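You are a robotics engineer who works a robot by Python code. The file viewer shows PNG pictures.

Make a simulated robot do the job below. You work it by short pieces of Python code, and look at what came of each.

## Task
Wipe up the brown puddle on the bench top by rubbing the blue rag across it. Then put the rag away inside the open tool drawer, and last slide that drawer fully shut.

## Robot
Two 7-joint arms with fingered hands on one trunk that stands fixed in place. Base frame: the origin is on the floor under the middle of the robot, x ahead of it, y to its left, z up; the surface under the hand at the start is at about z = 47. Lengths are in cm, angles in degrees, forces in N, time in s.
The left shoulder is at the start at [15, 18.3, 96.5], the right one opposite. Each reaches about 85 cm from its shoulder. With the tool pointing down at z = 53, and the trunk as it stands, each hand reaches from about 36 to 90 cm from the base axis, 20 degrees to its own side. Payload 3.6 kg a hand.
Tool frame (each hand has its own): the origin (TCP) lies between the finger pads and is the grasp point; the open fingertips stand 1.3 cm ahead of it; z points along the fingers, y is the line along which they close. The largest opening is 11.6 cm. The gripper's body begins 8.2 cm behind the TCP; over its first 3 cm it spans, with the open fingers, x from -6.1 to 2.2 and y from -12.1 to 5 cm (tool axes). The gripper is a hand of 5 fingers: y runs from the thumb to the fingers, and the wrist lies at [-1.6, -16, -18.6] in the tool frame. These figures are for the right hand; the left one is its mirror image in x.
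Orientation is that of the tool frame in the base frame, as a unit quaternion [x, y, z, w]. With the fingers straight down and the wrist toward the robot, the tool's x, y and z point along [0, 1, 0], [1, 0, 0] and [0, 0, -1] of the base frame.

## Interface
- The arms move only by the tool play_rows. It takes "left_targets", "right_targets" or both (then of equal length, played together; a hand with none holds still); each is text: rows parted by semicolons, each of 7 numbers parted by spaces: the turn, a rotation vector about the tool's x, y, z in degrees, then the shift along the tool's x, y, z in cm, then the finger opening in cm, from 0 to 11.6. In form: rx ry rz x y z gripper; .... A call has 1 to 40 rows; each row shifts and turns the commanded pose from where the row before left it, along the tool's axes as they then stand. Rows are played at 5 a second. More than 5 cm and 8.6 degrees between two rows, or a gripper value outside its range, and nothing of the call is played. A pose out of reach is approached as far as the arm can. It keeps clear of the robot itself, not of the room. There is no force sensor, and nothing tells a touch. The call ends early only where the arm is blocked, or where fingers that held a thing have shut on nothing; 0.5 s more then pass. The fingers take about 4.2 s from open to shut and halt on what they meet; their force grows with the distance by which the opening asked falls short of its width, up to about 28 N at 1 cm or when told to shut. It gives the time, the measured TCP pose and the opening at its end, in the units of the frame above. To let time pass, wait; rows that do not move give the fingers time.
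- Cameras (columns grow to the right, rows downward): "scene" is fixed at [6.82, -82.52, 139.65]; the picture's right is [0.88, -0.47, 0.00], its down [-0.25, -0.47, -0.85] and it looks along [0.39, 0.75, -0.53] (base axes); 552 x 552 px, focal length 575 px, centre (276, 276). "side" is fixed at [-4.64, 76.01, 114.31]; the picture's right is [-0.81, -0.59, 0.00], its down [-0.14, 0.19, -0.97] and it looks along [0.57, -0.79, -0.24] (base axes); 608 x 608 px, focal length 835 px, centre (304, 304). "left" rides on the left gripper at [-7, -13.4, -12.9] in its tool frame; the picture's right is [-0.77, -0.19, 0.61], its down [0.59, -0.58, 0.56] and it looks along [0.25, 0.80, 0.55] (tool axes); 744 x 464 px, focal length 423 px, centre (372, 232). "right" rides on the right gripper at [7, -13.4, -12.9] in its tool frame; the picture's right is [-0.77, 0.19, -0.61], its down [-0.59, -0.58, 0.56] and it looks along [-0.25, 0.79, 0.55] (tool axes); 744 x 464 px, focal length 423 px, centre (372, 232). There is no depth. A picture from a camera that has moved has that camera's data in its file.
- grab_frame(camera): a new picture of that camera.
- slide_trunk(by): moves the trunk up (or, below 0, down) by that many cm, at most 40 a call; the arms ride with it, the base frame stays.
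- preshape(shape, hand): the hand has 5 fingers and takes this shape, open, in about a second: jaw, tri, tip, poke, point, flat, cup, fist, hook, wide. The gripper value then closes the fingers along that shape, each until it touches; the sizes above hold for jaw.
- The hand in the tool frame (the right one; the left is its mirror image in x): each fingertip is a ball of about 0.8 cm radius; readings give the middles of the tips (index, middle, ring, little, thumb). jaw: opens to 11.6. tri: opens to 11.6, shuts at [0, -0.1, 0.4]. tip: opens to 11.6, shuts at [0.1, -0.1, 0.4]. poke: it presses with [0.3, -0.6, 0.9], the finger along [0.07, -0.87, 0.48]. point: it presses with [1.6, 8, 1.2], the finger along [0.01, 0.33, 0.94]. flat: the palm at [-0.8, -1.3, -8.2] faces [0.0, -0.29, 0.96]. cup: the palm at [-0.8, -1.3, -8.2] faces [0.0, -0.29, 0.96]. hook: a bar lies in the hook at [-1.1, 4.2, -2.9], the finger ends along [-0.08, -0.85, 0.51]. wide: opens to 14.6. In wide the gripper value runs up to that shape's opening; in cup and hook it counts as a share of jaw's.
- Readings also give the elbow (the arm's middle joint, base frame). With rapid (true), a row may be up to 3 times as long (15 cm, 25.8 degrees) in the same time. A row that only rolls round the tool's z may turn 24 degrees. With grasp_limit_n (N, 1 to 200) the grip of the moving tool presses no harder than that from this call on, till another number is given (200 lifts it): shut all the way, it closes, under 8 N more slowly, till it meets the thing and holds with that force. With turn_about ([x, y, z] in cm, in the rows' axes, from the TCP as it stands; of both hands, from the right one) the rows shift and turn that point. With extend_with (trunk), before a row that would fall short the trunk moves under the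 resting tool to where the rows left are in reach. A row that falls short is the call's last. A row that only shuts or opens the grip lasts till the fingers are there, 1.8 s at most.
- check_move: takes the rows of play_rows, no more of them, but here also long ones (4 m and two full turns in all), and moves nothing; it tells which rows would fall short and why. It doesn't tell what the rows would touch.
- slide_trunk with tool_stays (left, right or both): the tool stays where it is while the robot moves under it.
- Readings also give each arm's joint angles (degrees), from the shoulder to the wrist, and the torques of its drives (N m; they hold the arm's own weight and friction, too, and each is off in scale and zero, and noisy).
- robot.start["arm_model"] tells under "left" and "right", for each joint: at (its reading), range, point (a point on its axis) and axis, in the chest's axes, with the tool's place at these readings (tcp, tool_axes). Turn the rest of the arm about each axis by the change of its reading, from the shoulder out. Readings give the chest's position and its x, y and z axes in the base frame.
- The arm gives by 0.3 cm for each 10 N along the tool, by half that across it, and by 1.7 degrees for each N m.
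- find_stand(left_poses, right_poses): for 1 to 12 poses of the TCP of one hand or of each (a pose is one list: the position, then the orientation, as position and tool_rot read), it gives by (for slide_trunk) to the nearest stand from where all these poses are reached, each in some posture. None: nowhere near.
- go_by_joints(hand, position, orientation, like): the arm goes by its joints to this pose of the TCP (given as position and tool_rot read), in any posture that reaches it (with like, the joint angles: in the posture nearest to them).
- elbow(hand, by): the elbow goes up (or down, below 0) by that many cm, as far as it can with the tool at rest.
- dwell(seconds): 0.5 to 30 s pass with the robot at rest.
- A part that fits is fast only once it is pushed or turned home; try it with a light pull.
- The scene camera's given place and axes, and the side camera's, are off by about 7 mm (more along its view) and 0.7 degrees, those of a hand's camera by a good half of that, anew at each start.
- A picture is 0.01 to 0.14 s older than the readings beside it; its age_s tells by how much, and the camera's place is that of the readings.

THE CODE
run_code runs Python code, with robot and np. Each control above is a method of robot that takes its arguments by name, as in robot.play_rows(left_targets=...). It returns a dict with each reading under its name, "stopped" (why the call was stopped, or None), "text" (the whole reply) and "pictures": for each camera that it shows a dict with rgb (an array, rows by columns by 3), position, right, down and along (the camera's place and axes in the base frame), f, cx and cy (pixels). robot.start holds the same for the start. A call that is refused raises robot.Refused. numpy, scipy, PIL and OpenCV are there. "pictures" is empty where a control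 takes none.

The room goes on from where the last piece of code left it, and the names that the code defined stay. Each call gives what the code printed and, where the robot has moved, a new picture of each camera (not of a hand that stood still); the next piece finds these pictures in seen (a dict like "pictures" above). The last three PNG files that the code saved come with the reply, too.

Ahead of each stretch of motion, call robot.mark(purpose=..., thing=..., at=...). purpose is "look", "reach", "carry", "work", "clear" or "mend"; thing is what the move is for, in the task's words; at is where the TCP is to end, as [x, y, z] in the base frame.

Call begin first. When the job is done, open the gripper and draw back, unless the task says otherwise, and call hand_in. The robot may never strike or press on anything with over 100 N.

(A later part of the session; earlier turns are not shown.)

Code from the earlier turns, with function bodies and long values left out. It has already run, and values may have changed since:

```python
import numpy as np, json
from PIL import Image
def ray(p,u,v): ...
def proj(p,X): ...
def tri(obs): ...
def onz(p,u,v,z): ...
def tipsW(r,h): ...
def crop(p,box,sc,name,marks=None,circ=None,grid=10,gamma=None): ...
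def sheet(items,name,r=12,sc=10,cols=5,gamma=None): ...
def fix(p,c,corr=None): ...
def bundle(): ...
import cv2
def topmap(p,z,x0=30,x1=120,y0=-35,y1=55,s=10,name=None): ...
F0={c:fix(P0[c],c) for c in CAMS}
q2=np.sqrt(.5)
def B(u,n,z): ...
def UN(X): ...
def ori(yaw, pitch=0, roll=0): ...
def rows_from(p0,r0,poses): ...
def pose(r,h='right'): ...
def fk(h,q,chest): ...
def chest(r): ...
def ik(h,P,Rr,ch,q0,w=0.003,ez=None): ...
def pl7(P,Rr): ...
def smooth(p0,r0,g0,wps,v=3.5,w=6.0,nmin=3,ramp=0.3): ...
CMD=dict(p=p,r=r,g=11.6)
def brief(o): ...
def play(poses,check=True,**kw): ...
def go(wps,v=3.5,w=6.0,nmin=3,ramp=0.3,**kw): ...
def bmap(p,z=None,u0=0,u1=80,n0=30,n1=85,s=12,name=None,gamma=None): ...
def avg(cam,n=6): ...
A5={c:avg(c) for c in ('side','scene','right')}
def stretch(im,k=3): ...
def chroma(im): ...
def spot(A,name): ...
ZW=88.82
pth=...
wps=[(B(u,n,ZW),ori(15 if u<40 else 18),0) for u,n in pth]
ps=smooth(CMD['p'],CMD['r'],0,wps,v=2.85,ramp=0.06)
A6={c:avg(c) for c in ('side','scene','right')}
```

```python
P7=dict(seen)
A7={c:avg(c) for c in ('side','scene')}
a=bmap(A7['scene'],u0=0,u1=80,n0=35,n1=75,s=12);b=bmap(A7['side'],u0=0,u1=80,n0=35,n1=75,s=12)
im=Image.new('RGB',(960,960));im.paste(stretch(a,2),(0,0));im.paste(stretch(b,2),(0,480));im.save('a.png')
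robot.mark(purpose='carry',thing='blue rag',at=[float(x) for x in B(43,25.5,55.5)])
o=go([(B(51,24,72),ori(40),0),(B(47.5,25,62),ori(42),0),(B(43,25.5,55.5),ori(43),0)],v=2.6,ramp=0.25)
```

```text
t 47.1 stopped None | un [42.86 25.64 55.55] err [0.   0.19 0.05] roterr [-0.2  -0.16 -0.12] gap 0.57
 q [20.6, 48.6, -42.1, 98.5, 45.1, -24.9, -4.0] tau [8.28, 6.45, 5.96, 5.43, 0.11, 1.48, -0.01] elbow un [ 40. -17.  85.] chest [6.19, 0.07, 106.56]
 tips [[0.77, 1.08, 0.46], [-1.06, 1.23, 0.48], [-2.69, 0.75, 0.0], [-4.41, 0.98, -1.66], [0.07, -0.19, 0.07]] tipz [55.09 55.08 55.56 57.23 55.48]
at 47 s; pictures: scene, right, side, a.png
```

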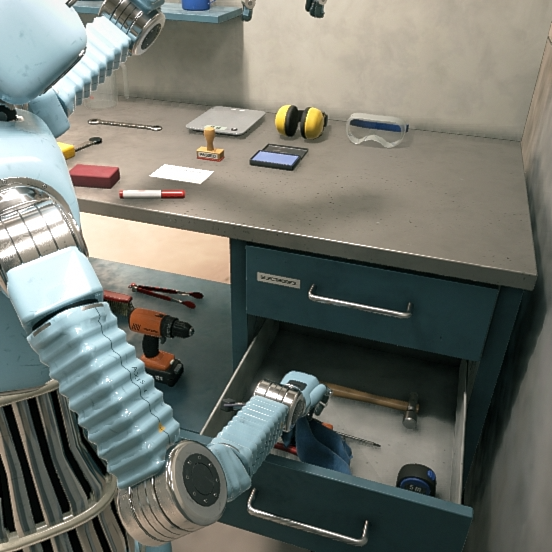

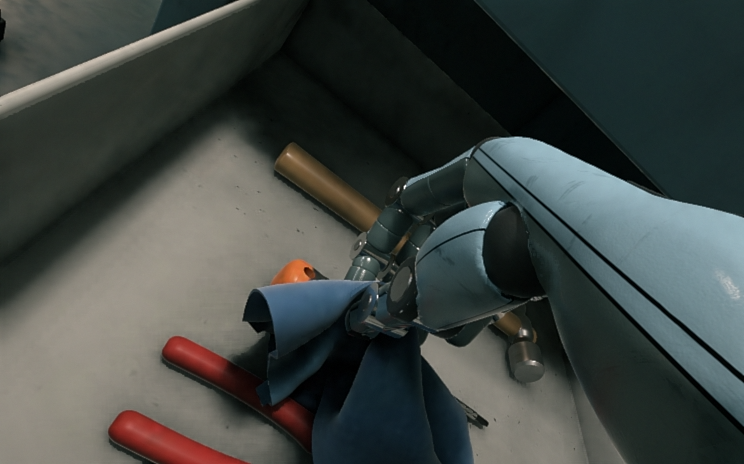

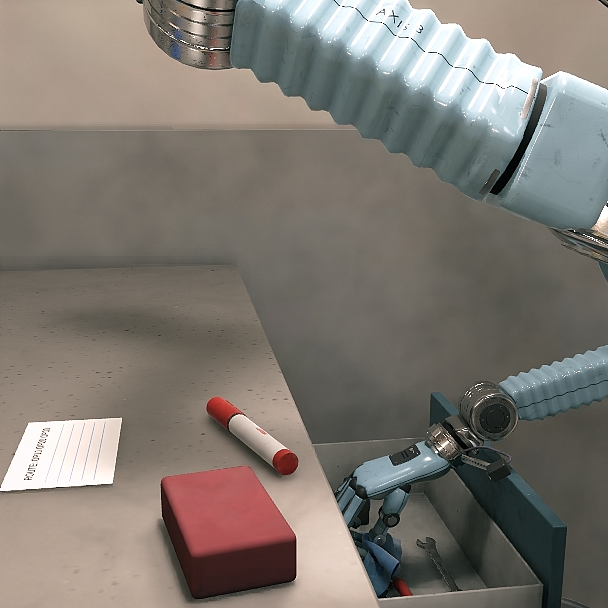

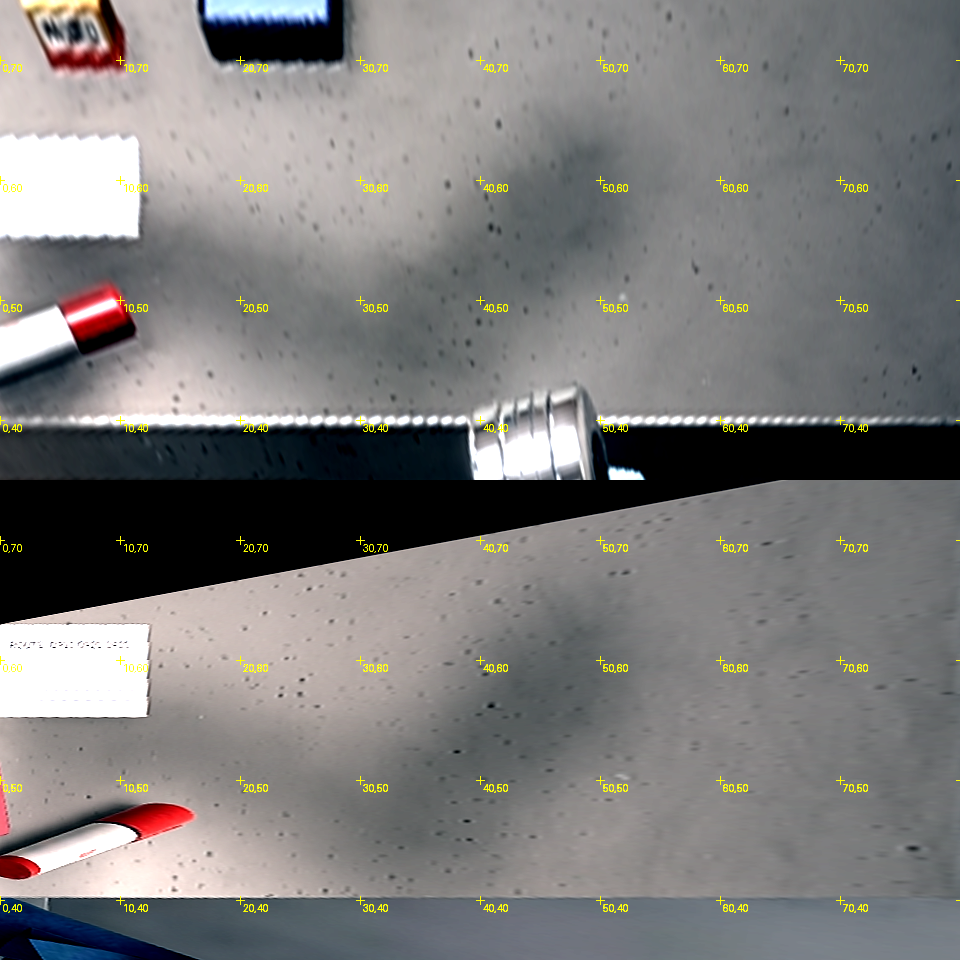

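```python
robot.mark(purpose='clear',thing='blue rag',at=[float(x) for x in B(43,24.5,62)])
ps=[(B(43,25.5,55.5),ori(43),float(g)) for g in (1.3,2.2,3.1,4.0,4.9)]
ps+=smooth(ps[-1][0],ori(43),4.9,[(B(43,24.5,62),ori(43),7.0)],v=2,nmin=5)
o=play(ps)
def onn(p,u,v,n):
    a,d=ray(p,u,v);nn=np.array([q2,q2,0]);return a+d*(n-a@nn)/(d@nn)
for nm,u,v in(('postL',254,491),('postR',366.5,523),('frontBL',181.5,510)): print(nm,UN(onn(F0['scene'],u,v,5.65)).round(1))
zh=onn(F0['scene'],254,491,5.65)[2]
for nm,u,v in(('barL',252,511),('barR',362,543)): print(nm,UN(onz(F0['scene'],u,v,zh)).round(1))
```

```text
t 52.5 stopped None | un [42.97 24.63 61.86] err [ 0.07  0.11 -0.14] roterr [-0.15 -0.06 -0.12] gap 7.05
 q [18.6, 54.8, -36.4, 111.3, 44.8, -32.7, 1.8] tau [8.57, 7.28, 5.88, 4.48, 0.16, 1.67, -0.08] elbow un [ 41. -20.  87.] chest [6.18, 0.06, 106.56]
 tips [[0.9, 4.33, 0.45], [-1.05, 4.36, 0.48], [-2.73, 4.41, 0.05], [-4.37, 4.57, -1.69], [0.0, -4.41, 0.48]] tipz [61.42 61.39 61.82 63.57 61.37]
postL [41.7  5.6 57.2]
postR [60.7  5.7 57.3]
frontBL [27.6  5.6 45.8]
barL [42.7  1.9 57.2]
barR [60.7  2.1 57.2]
at 53 s; pictures: scene, right, side
```

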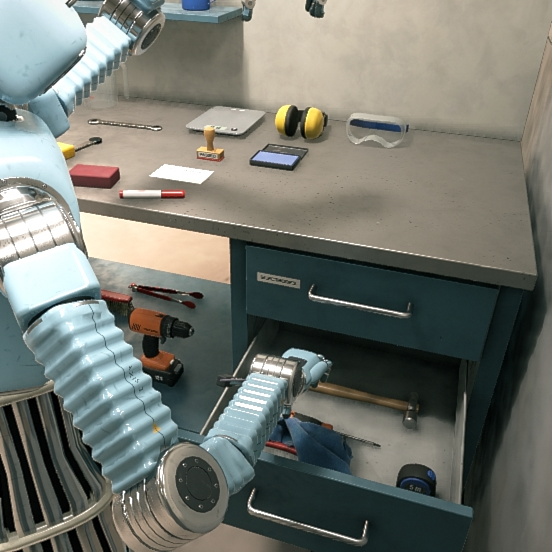

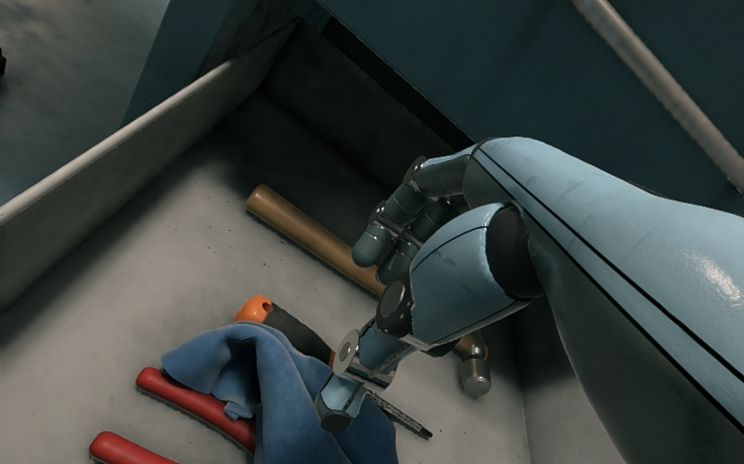

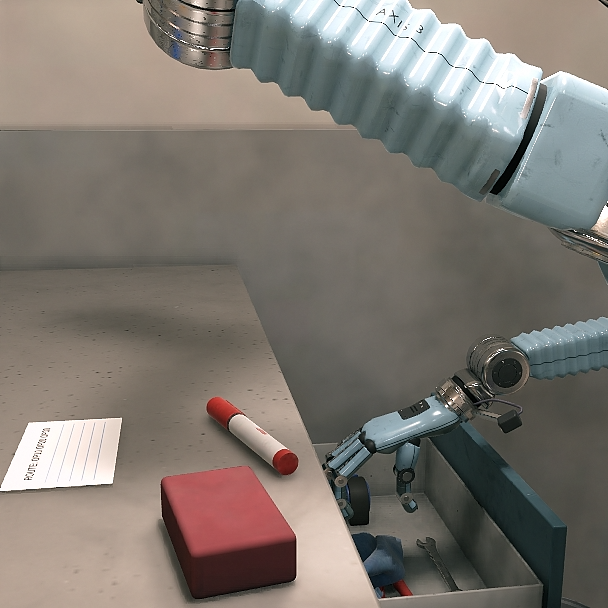

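```python
P8=dict(seen)
def sim(ps,q0,ch,every=2):
    q=np.array(q0,float)
    for i,(P,Rr,g) in enumerate(ps):
        q,e,pts=ik('right',P,Rr,ch,q,w=0.01)
        if i%every==0 or i==len(ps)-1: print(i,UN(P).round(1),q.round(0),round(e,2),'elb',UN(pts[3]).round(0),'wr',UN(pts[5]).round(0))
def clear_front(ps):
    m=99
    for P,Rr,g in ps:
        a=g/2+.8
        loc=np.array([[0,a,.5],[0,a+1.5,-1.6],[0,a+1.3,-5],[0,-a,.5],[0,-a,-3],[0,-10,-11],[7,-13.4,-11.5],[0,-16,-15]])
        W=UN(P+Rr.apply(loc))
        d=np.hypot(np.maximum(0,np.abs(W[:,1]-6.5)-.85),np.maximum(0,W[:,2]-65.4)).min()-.9
        d2=np.hypot(W[:,1]-2,W[:,2]-57.2).min()-1.5
        m=min(m,d,d2)
    return m
UP,PIT,ZP=50,30,59.0
wps=[(B(44,20.5,69.5),ori(43,3),8.5),(B(46.5,9,72),ori(44,12),9.5),(B(49,-1.5,68.5),ori(45,22),9.5),(B(UP,-2.5,ZP),ori(45,PIT),9.5)]
ps=smooth(CMD['p'],CMD['r'],CMD['g'],wps,v=3.2,ramp=0.2)
ps2=smooth(*ps[-1],[(B(UP,35,ZP),ori(45,PIT),9.5)],v=3,ramp=0.1)
print(len(ps),clear_front(ps))
sim(ps+ps2,o['right_joint angles'],chest(o))
print(robot.check_move(right_targets=rows_from(CMD['p'],CMD['r'],ps+ps2))['text'])
crop(P8['side'],(300,380,580,608),4,'a.png',grid=20,gamma=0.7)
```

```text
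17 1.8582638554384436
0 [43.  24.4 62.5] [ 18.  56. -36. 112.  46. -33.   2.] 0.0 elb [ 42. -20.  87.] wr [44.  8. 81.]
2 [43.4 23.  66.4] [ 17.  62. -32. 119.  48. -34.   4.] 0.0 elb [ 42. -22.  90.] wr [44.  7. 85.]
4 [44.3 19.4 70. ] [ 10.  72. -27. 124.  55. -26.   4.] 0.0 elb [ 43. -26.  95.] wr [45.  2. 88.]
6 [45.5 13.5 71.6] [  3.  92. -33. 125.  61.   1.   4.] 0.01 elb [ 43. -28. 105.] wr [47. -5. 88.]
8 [46.9  7.2 71.9] [ -4. 102. -40. 119.  52.  27.  11.] 0.0 elb [ 43. -28. 110.] wr [ 48. -13.  86.]
10 [48.3  0.5 70.1] [ -9. 100. -46. 106.  44.  47.  14.] 0.0 elb [ 42. -29. 109.] wr [ 50. -21.  83.]
12 [49.3 -1.9 66.9] [ -7.  90. -49.  92.  36.  57.  18.] 0.0 elb [ 41. -30. 104.] wr [ 51. -24.  77.]
14 [49.9 -2.5 61.3] [ -0.  76. -53.  74.  28.  65.  22.] 0.01 elb [ 40. -29.  96.] wr [ 51. -25.  70.]
16 [50.  -2.5 59. ] [  2.  70. -55.  65.  26.  69.  23.] 0.0 elb [ 39. -28.  93.] wr [ 52. -26.  67.]
18 [50.   1.5 59. ] [  5.  70. -55.  70.  26.  63.  23.] 0.0 elb [ 40. -27.  93.] wr [ 52. -22.  67.]
20 [50.   7.4 59. ] [  9.  68. -54.  75.  26.  54.  23.] 0.0 elb [ 41. -26.  92.] wr [ 52. -16.  67.]
22 [50.  13.3 59. ] [ 14.  65. -55.  77.  26.  46.  23.] 0.0 elb [ 42. -23.  91.] wr [ 52. -10.  67.]
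24 [50.  19.2 59. ] [ 20.  61. -55.  77.  26.  39.  24.] 0.0 elb [ 42. -21.  89.] wr [52. -4. 67.]
26 [50.  25.1 59. ] [ 26.  55. -57.  75.  25.  33.  25.] 0.0 elb [ 43. -17.  87.] wr [52.  2. 67.]
28 [50. 31. 59.] [ 33.  49. -58.  70.  25.  29.  26.] 0.0 elb [ 43. -12.  86.] wr [52.  8. 67.]
30 [50. 35. 59.] [ 38.  44. -60.  66.  24.  28.  27.] 0.0 elb [43. -9. 85.] wr [52. 12. 67.]
every row is in reach
right fingertips at the last pose, as now bent (base frame): [[62.2, -7.2, 60.7], [63.6, -8.5, 60.7], [64.7, -9.8, 61.2], [65.4, -11.5, 62.8], [57.5, -13.1, 56.4]]
at 53 s; pictures: scene, side, a.png
```

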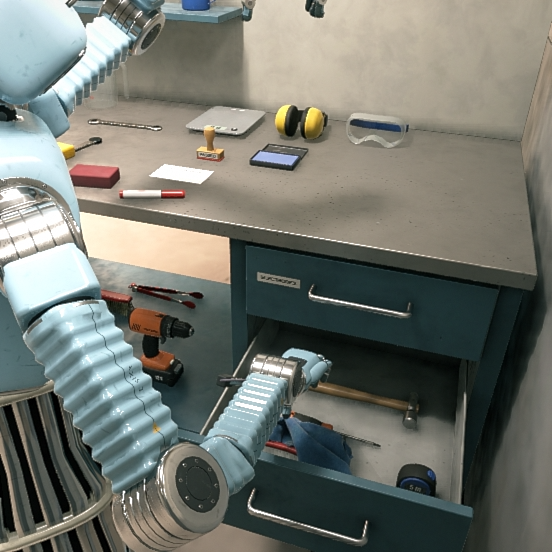

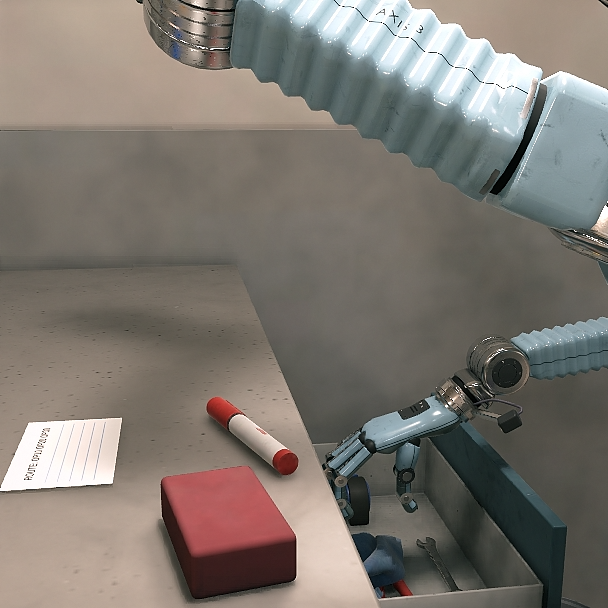

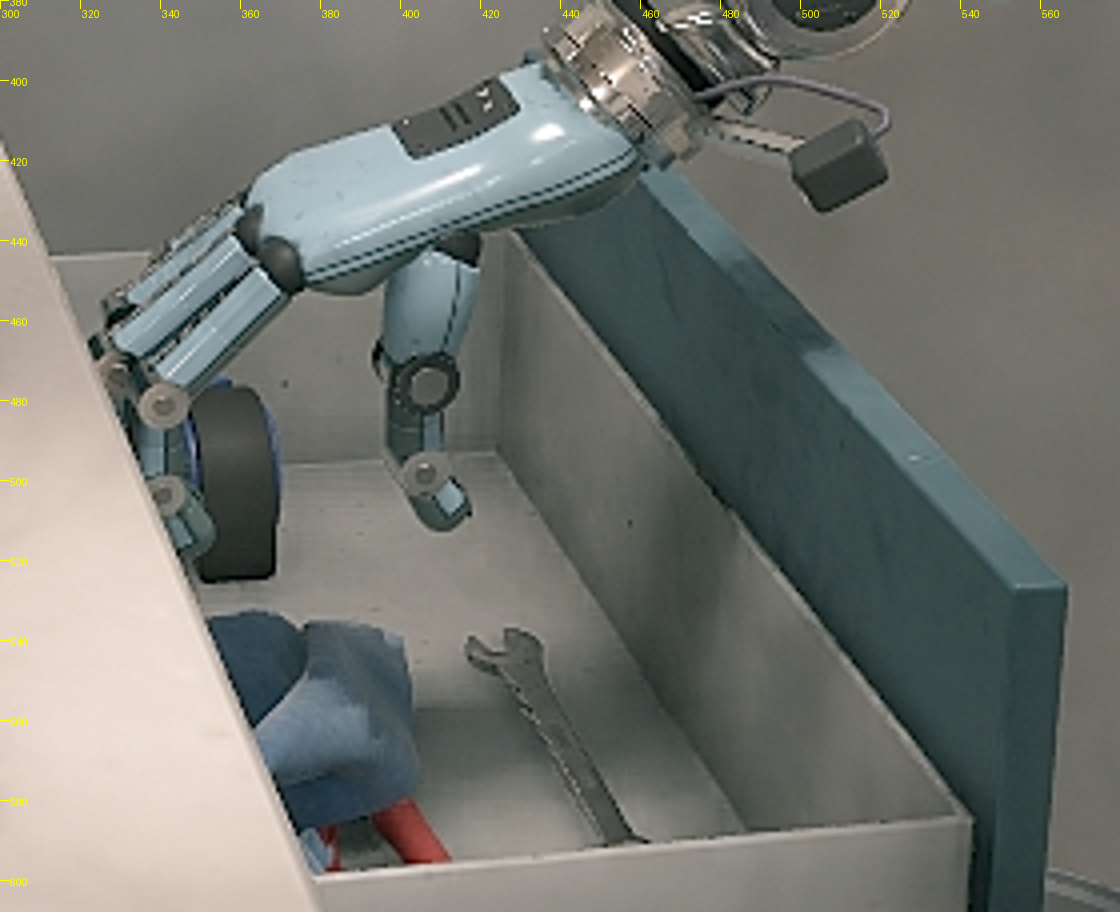

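```python
UP,PIT,ZP,GP=51,26,59.2,11.0
wps=[(B(44,21,69.5),ori(43,2),8.8),(B(47,9,72.5),ori(44,10),10.5),(B(50,-2.3,69),ori(45,19),GP),(B(UP,-3.0,ZP),ori(45,PIT),GP)]
ps=smooth(CMD['p'],CMD['r'],CMD['g'],wps,v=3.0,ramp=0.2)
ps2=smooth(*ps[-1],[(B(UP,34.5,ZP),ori(45,PIT),GP)],v=3,ramp=0.1)
print(len(ps),clear_front(ps),clear_front(ps[:-6]))
c=robot.check_move(right_targets=rows_from(CMD['p'],CMD['r'],ps+ps2))['text'];print(c)
if 'every row' in c:
    robot.mark(purpose='reach',thing='tool drawer',at=[float(x) for x in ps[-1][0]])
    o=play(ps)
    print(UN(tipsW(o,'right')).round(2))
```

```text
18 1.4149176667760979 4.6658002510279895
every row is in reach
right fingertips at the last pose, as now bent (base frame): [[62.7, -8.1, 60.7], [64.1, -9.5, 60.7], [65.2, -10.8, 61.2], [66.0, -12.4, 62.8], [57.8, -14.3, 56.8]]
t 56.8 stopped None | un [51.01 -2.91 59.11] err [ 0.07  0.05 -0.09] roterr [-0.04  0.26  0.08] gap 10.97
 q [8.6, 75.5, -66.4, 68.1, 33.4, 67.0, 20.4] tau [3.51, 14.12, 3.39, -0.59, 0.52, 1.93, -0.01] elbow un [ 42. -27.  96.] chest [6.13, -0.02, 106.7]
 tips [[0.97, 6.36, 0.56], [-1.03, 6.21, 0.37], [-2.74, 6.36, -0.01], [-4.36, 6.45, -1.76], [-0.08, -6.27, 0.44]] tipz [61.4  61.5  61.9  63.5  55.96]
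[[50.05  3.05 61.4 ]
 [52.05  2.83 61.5 ]
 [53.76  2.8  61.9 ]
 [55.39  2.11 63.5 ]
 [51.08 -8.35 55.96]]
at 57 s; pictures: scene, right, side
```

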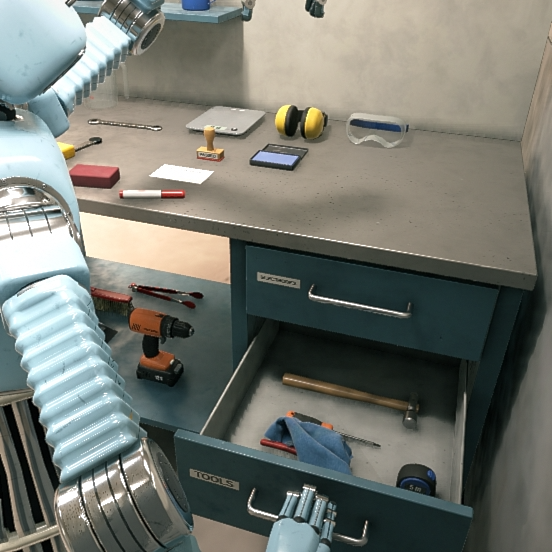

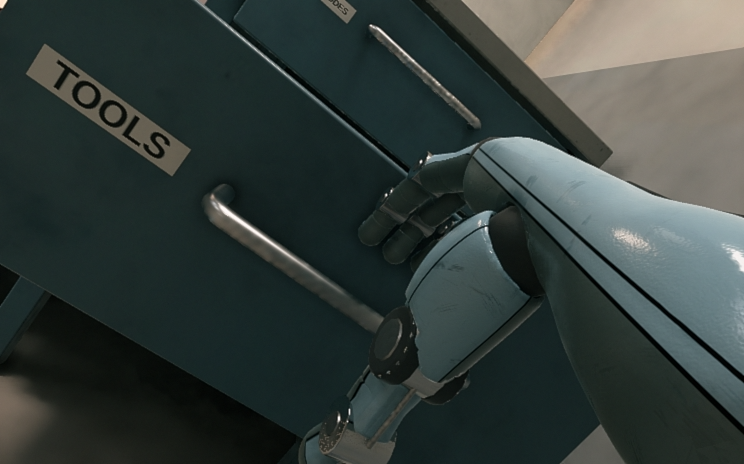

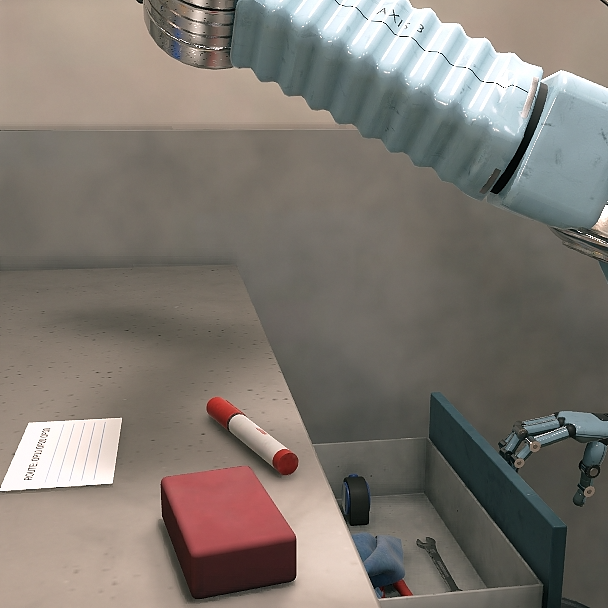

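```python
P9=dict(seen)
robot.mark(purpose='work',thing='tool drawer',at=[float(x) for x in B(UP,34.2,ZP)])
o=go([(B(UP,32.6,ZP),ori(45,PIT),GP)],v=1.7,ramp=0.3)
print(UN(tipsW(o,'right')).round(2))
```

```text
t 63.3 stopped None | un [51.05 32.34 59.07] err [-0.15 -0.22 -0.13] roterr [0.03 0.09 0.15] gap 11.02
 q [39.9, 50.5, -66.5, 70.1, 32.6, 25.9, 24.0] tau [13.65, 7.24, 7.6, 3.87, 0.57, 2.14, -0.05] elbow un [ 45. -11.  88.] chest [6.12, -0.03, 106.75]
 tips [[0.97, 6.36, 0.56], [-1.03, 6.19, 0.47], [-2.74, 6.36, -0.01], [-4.36, 6.45, -1.76], [-0.08, -6.27, 0.44]] tipz [61.35 61.35 61.86 63.47 55.93]
[[50.09 38.3  61.35]
 [52.09 38.11 61.35]
 [53.8  38.04 61.86]
 [55.43 37.36 63.47]
 [51.11 26.89 55.93]]
at 63 s; pictures: scene, right, side
```

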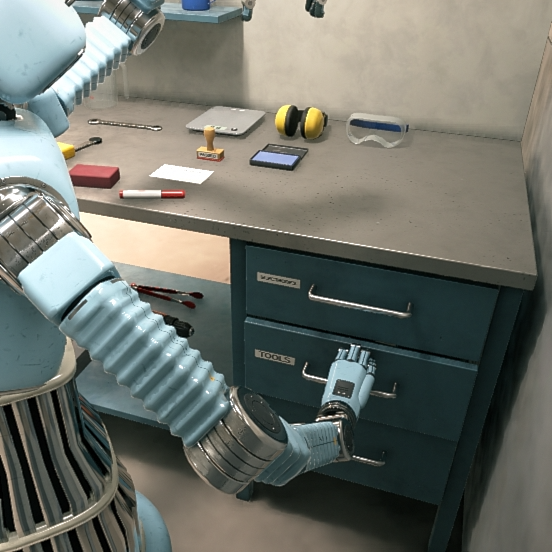

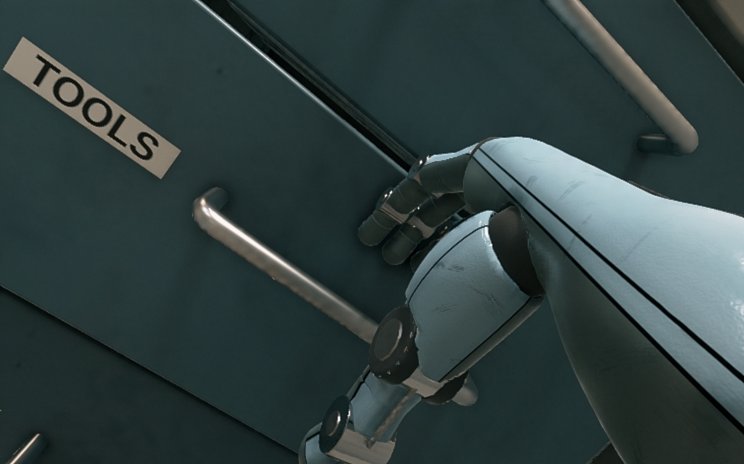

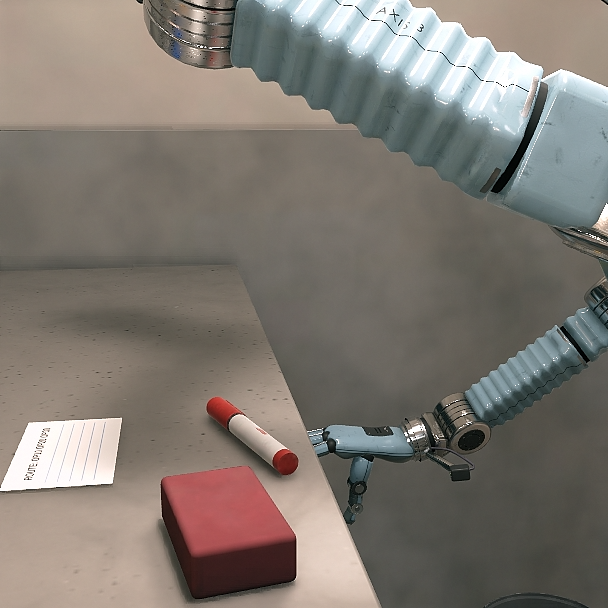

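```python
P10=dict(seen)
robot.mark(purpose='work',thing='tool drawer',at=[float(x) for x in B(UP,34.5,ZP)])
o=go([(B(UP,34.5,ZP),ori(45,PIT),GP)],v=0.6,ramp=0.3)
print(UN(tipsW(o,'right')).round(2))
A11=avg('scene');crop(A11,(225,290,505,460),5,'a.png',grid=20,gamma=0.6)
```

```text
t 64.8 stopped None | un [51.06 33.91 59.18] err [-0.38 -0.46 -0.02] roterr [-1.02 -0.26  0.21] gap 10.98
 q [41.2, 48.0, -66.6, 67.3, 32.2, 26.4, 24.2] tau [18.24, 1.58, 8.69, 4.55, 0.72, 1.88, -0.02] elbow un [45. -9. 88.] chest [5.91, -0.09, 106.7]
 tips [[0.92, 6.16, 0.47], [-0.94, 6.08, 0.6], [-2.74, 6.36, -0.01], [-4.36, 6.45, -1.76], [-0.08, -6.27, 0.44]] tipz [61.56 61.41 62.08 63.69 55.94]
[[50.16 39.61 61.56]
 [52.02 39.59 61.41]
 [53.82 39.55 62.08]
 [55.44 38.83 63.69]
 [51.12 28.52 55.94]]
at 65 s; pictures: scene, right, side, a.png
```

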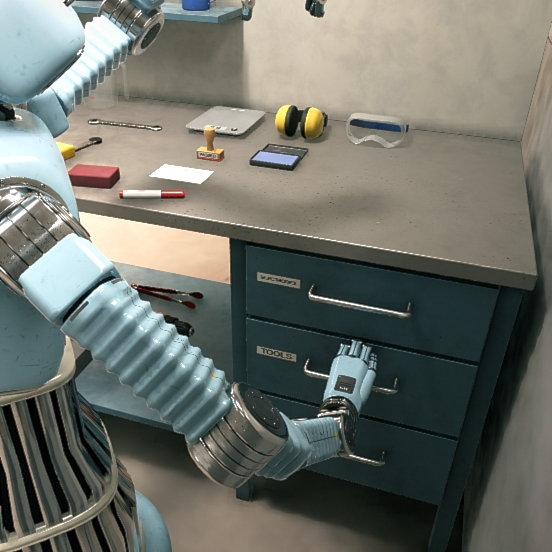

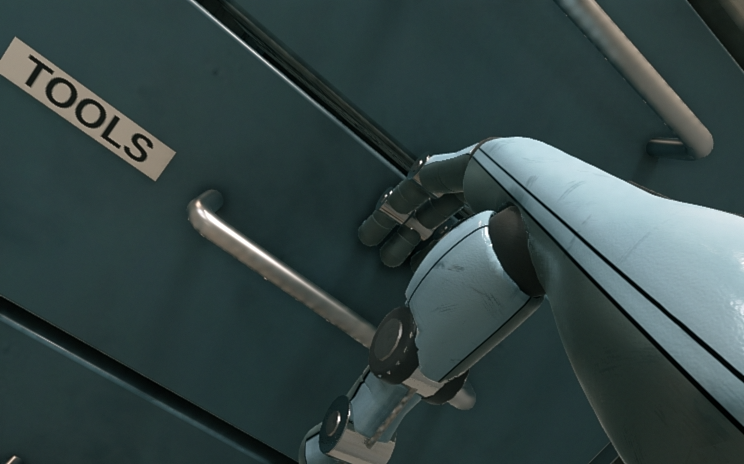

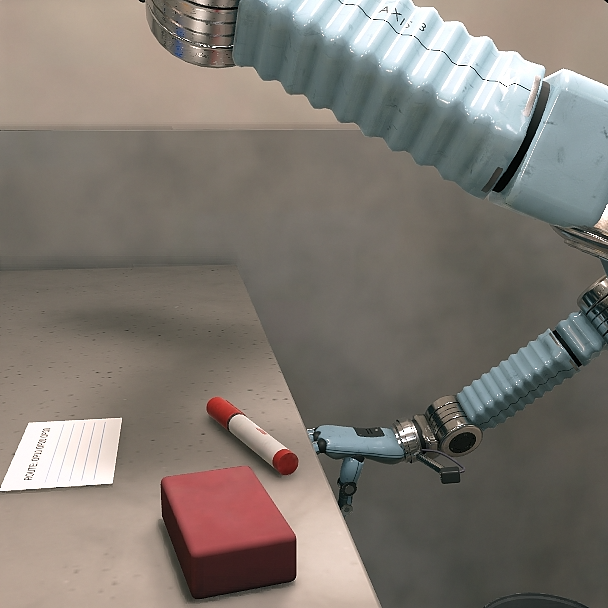

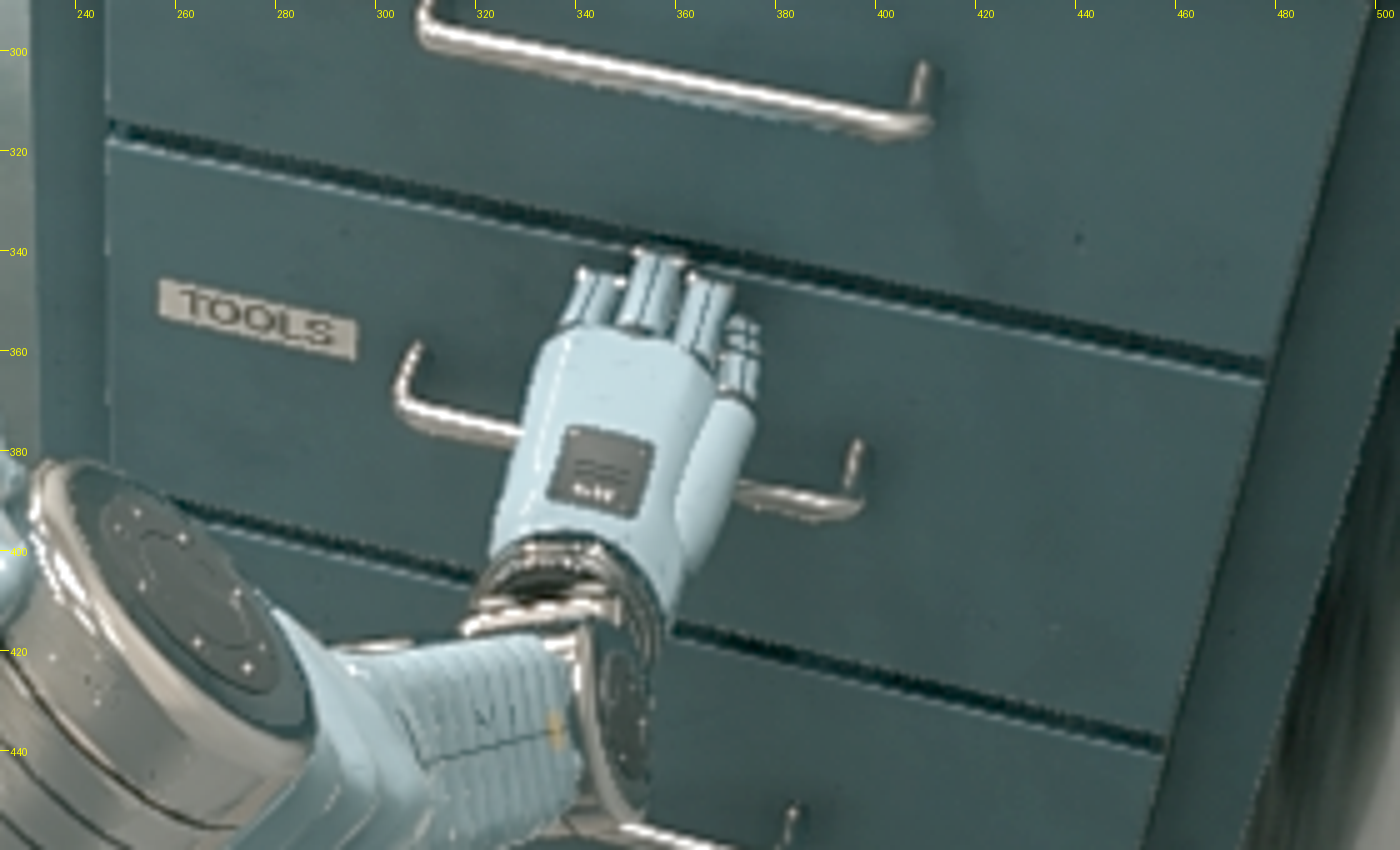

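```python
E=B(UP-1,17,64)
robot.mark(purpose='clear',thing='tool drawer',at=[float(x) for x in E])
o=go([(B(UP,28,ZP+0.5),ori(45,PIT),GP),(E,ori(45,PIT),11.6)],v=3,ramp=0.3)
A12=avg('scene');crop(A12,(225,270,505,460),5,'a.png',grid=20,gamma=0.6,marks=[proj(A12,B(u,40.45,65.37)) for u in (27.6,75.5)])
g=lambda A:A['rgbf'][338:368,252:302].mean(2).astype(np.float32)
print('label shift px',cv2.phaseCorrelate(g(A11),g(A12)))
```

```text
t 66.9 stopped None | un [49.97 16.94 64.12] err [-0.07 -0.03  0.12] roterr [-0.01 -0.01  0.13] gap 11.57
 q [21.3, 74.2, -59.5, 93.4, 38.0, 32.4, 17.6] tau [7.83, 11.03, 5.81, 1.92, 0.29, 1.91, 0.0] elbow un [ 45. -23.  96.] chest [6.2, 0.05, 106.75]
 tips [[0.97, 6.54, 0.45], [-1.0, 6.53, 0.47], [-2.81, 6.57, 0.01], [-4.4, 6.59, -2.0], [0.07, -6.64, 0.4]] tipz [66.58 66.56 66.99 68.8  60.85]
label shift px ((-0.010602330205049526, -0.021239474230865696), 0.9964770905574163)
at 67 s; pictures: scene, right, side, a.png
```

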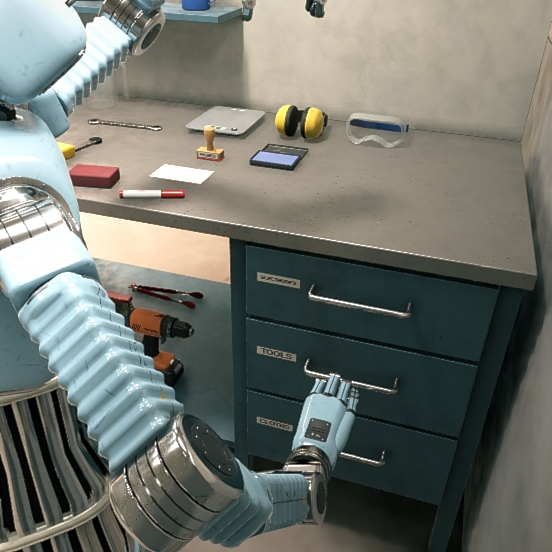

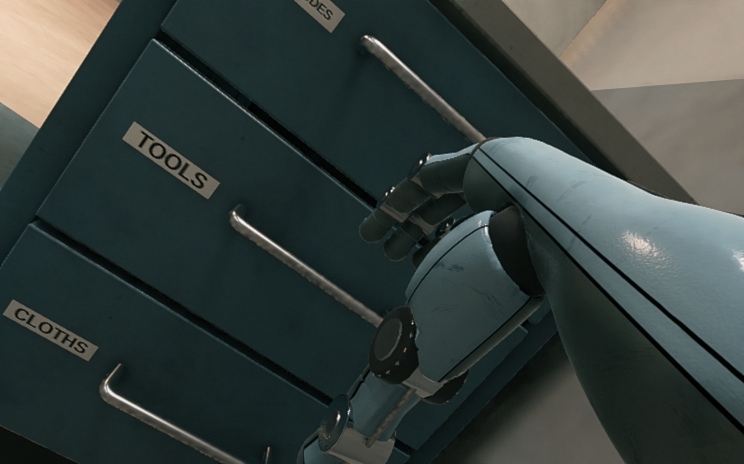

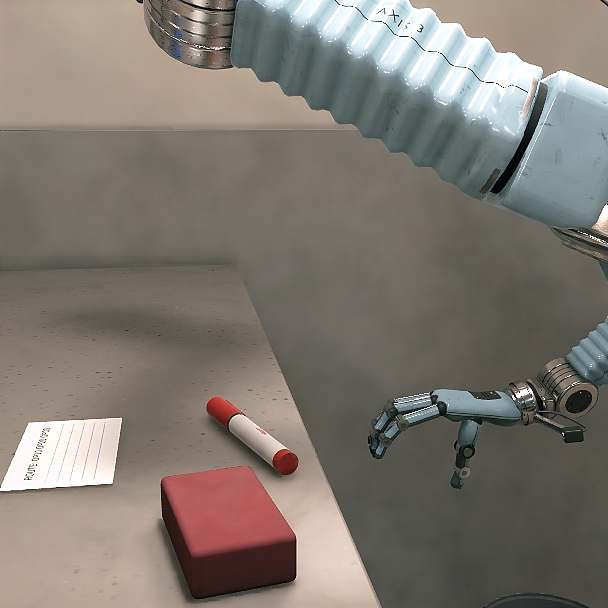

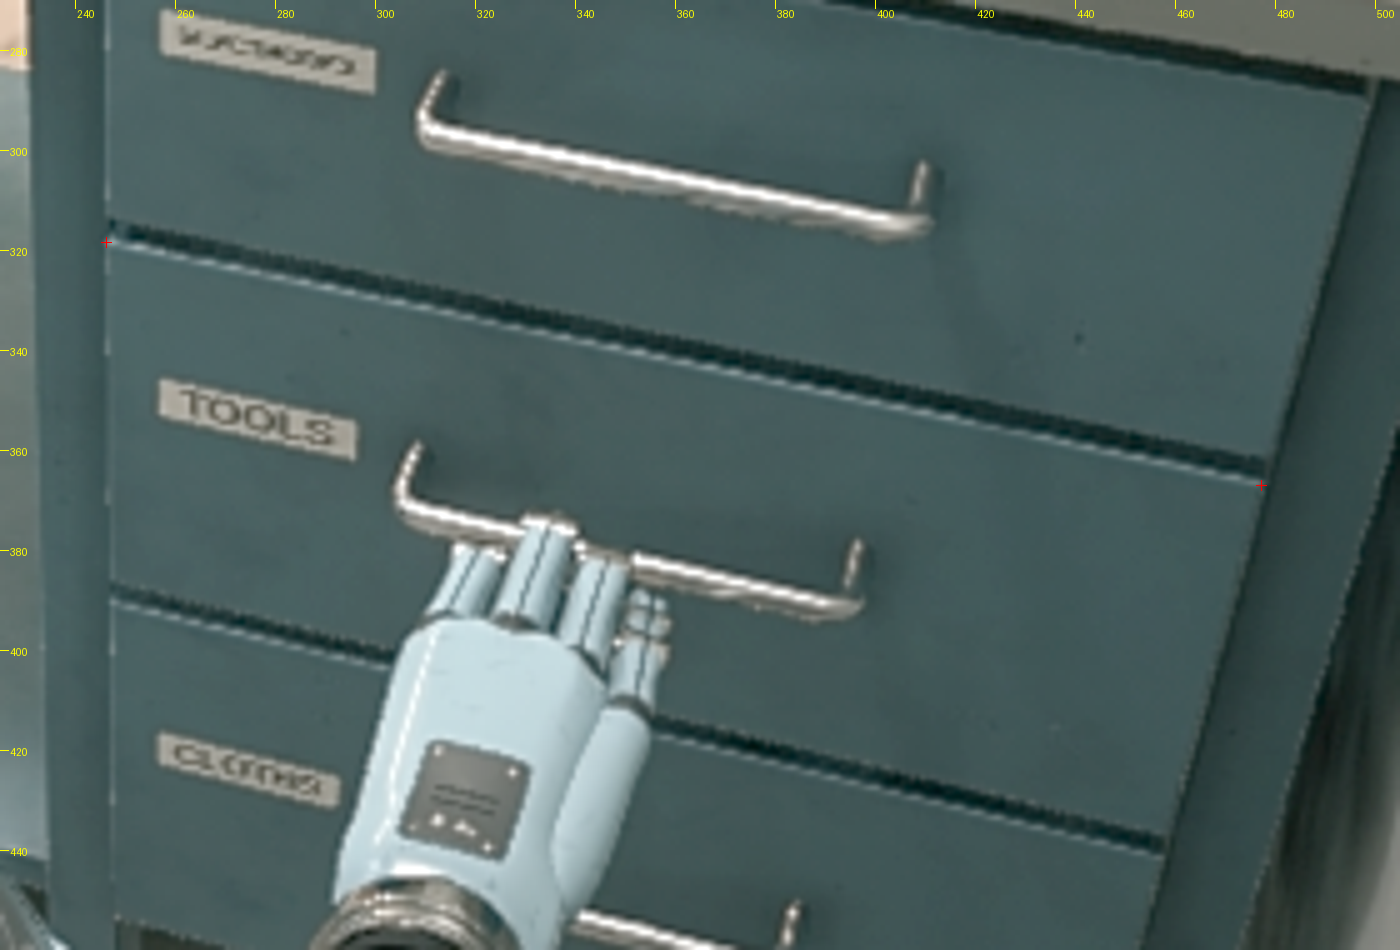

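Request:
hand_in()

```text
Handed in.
```

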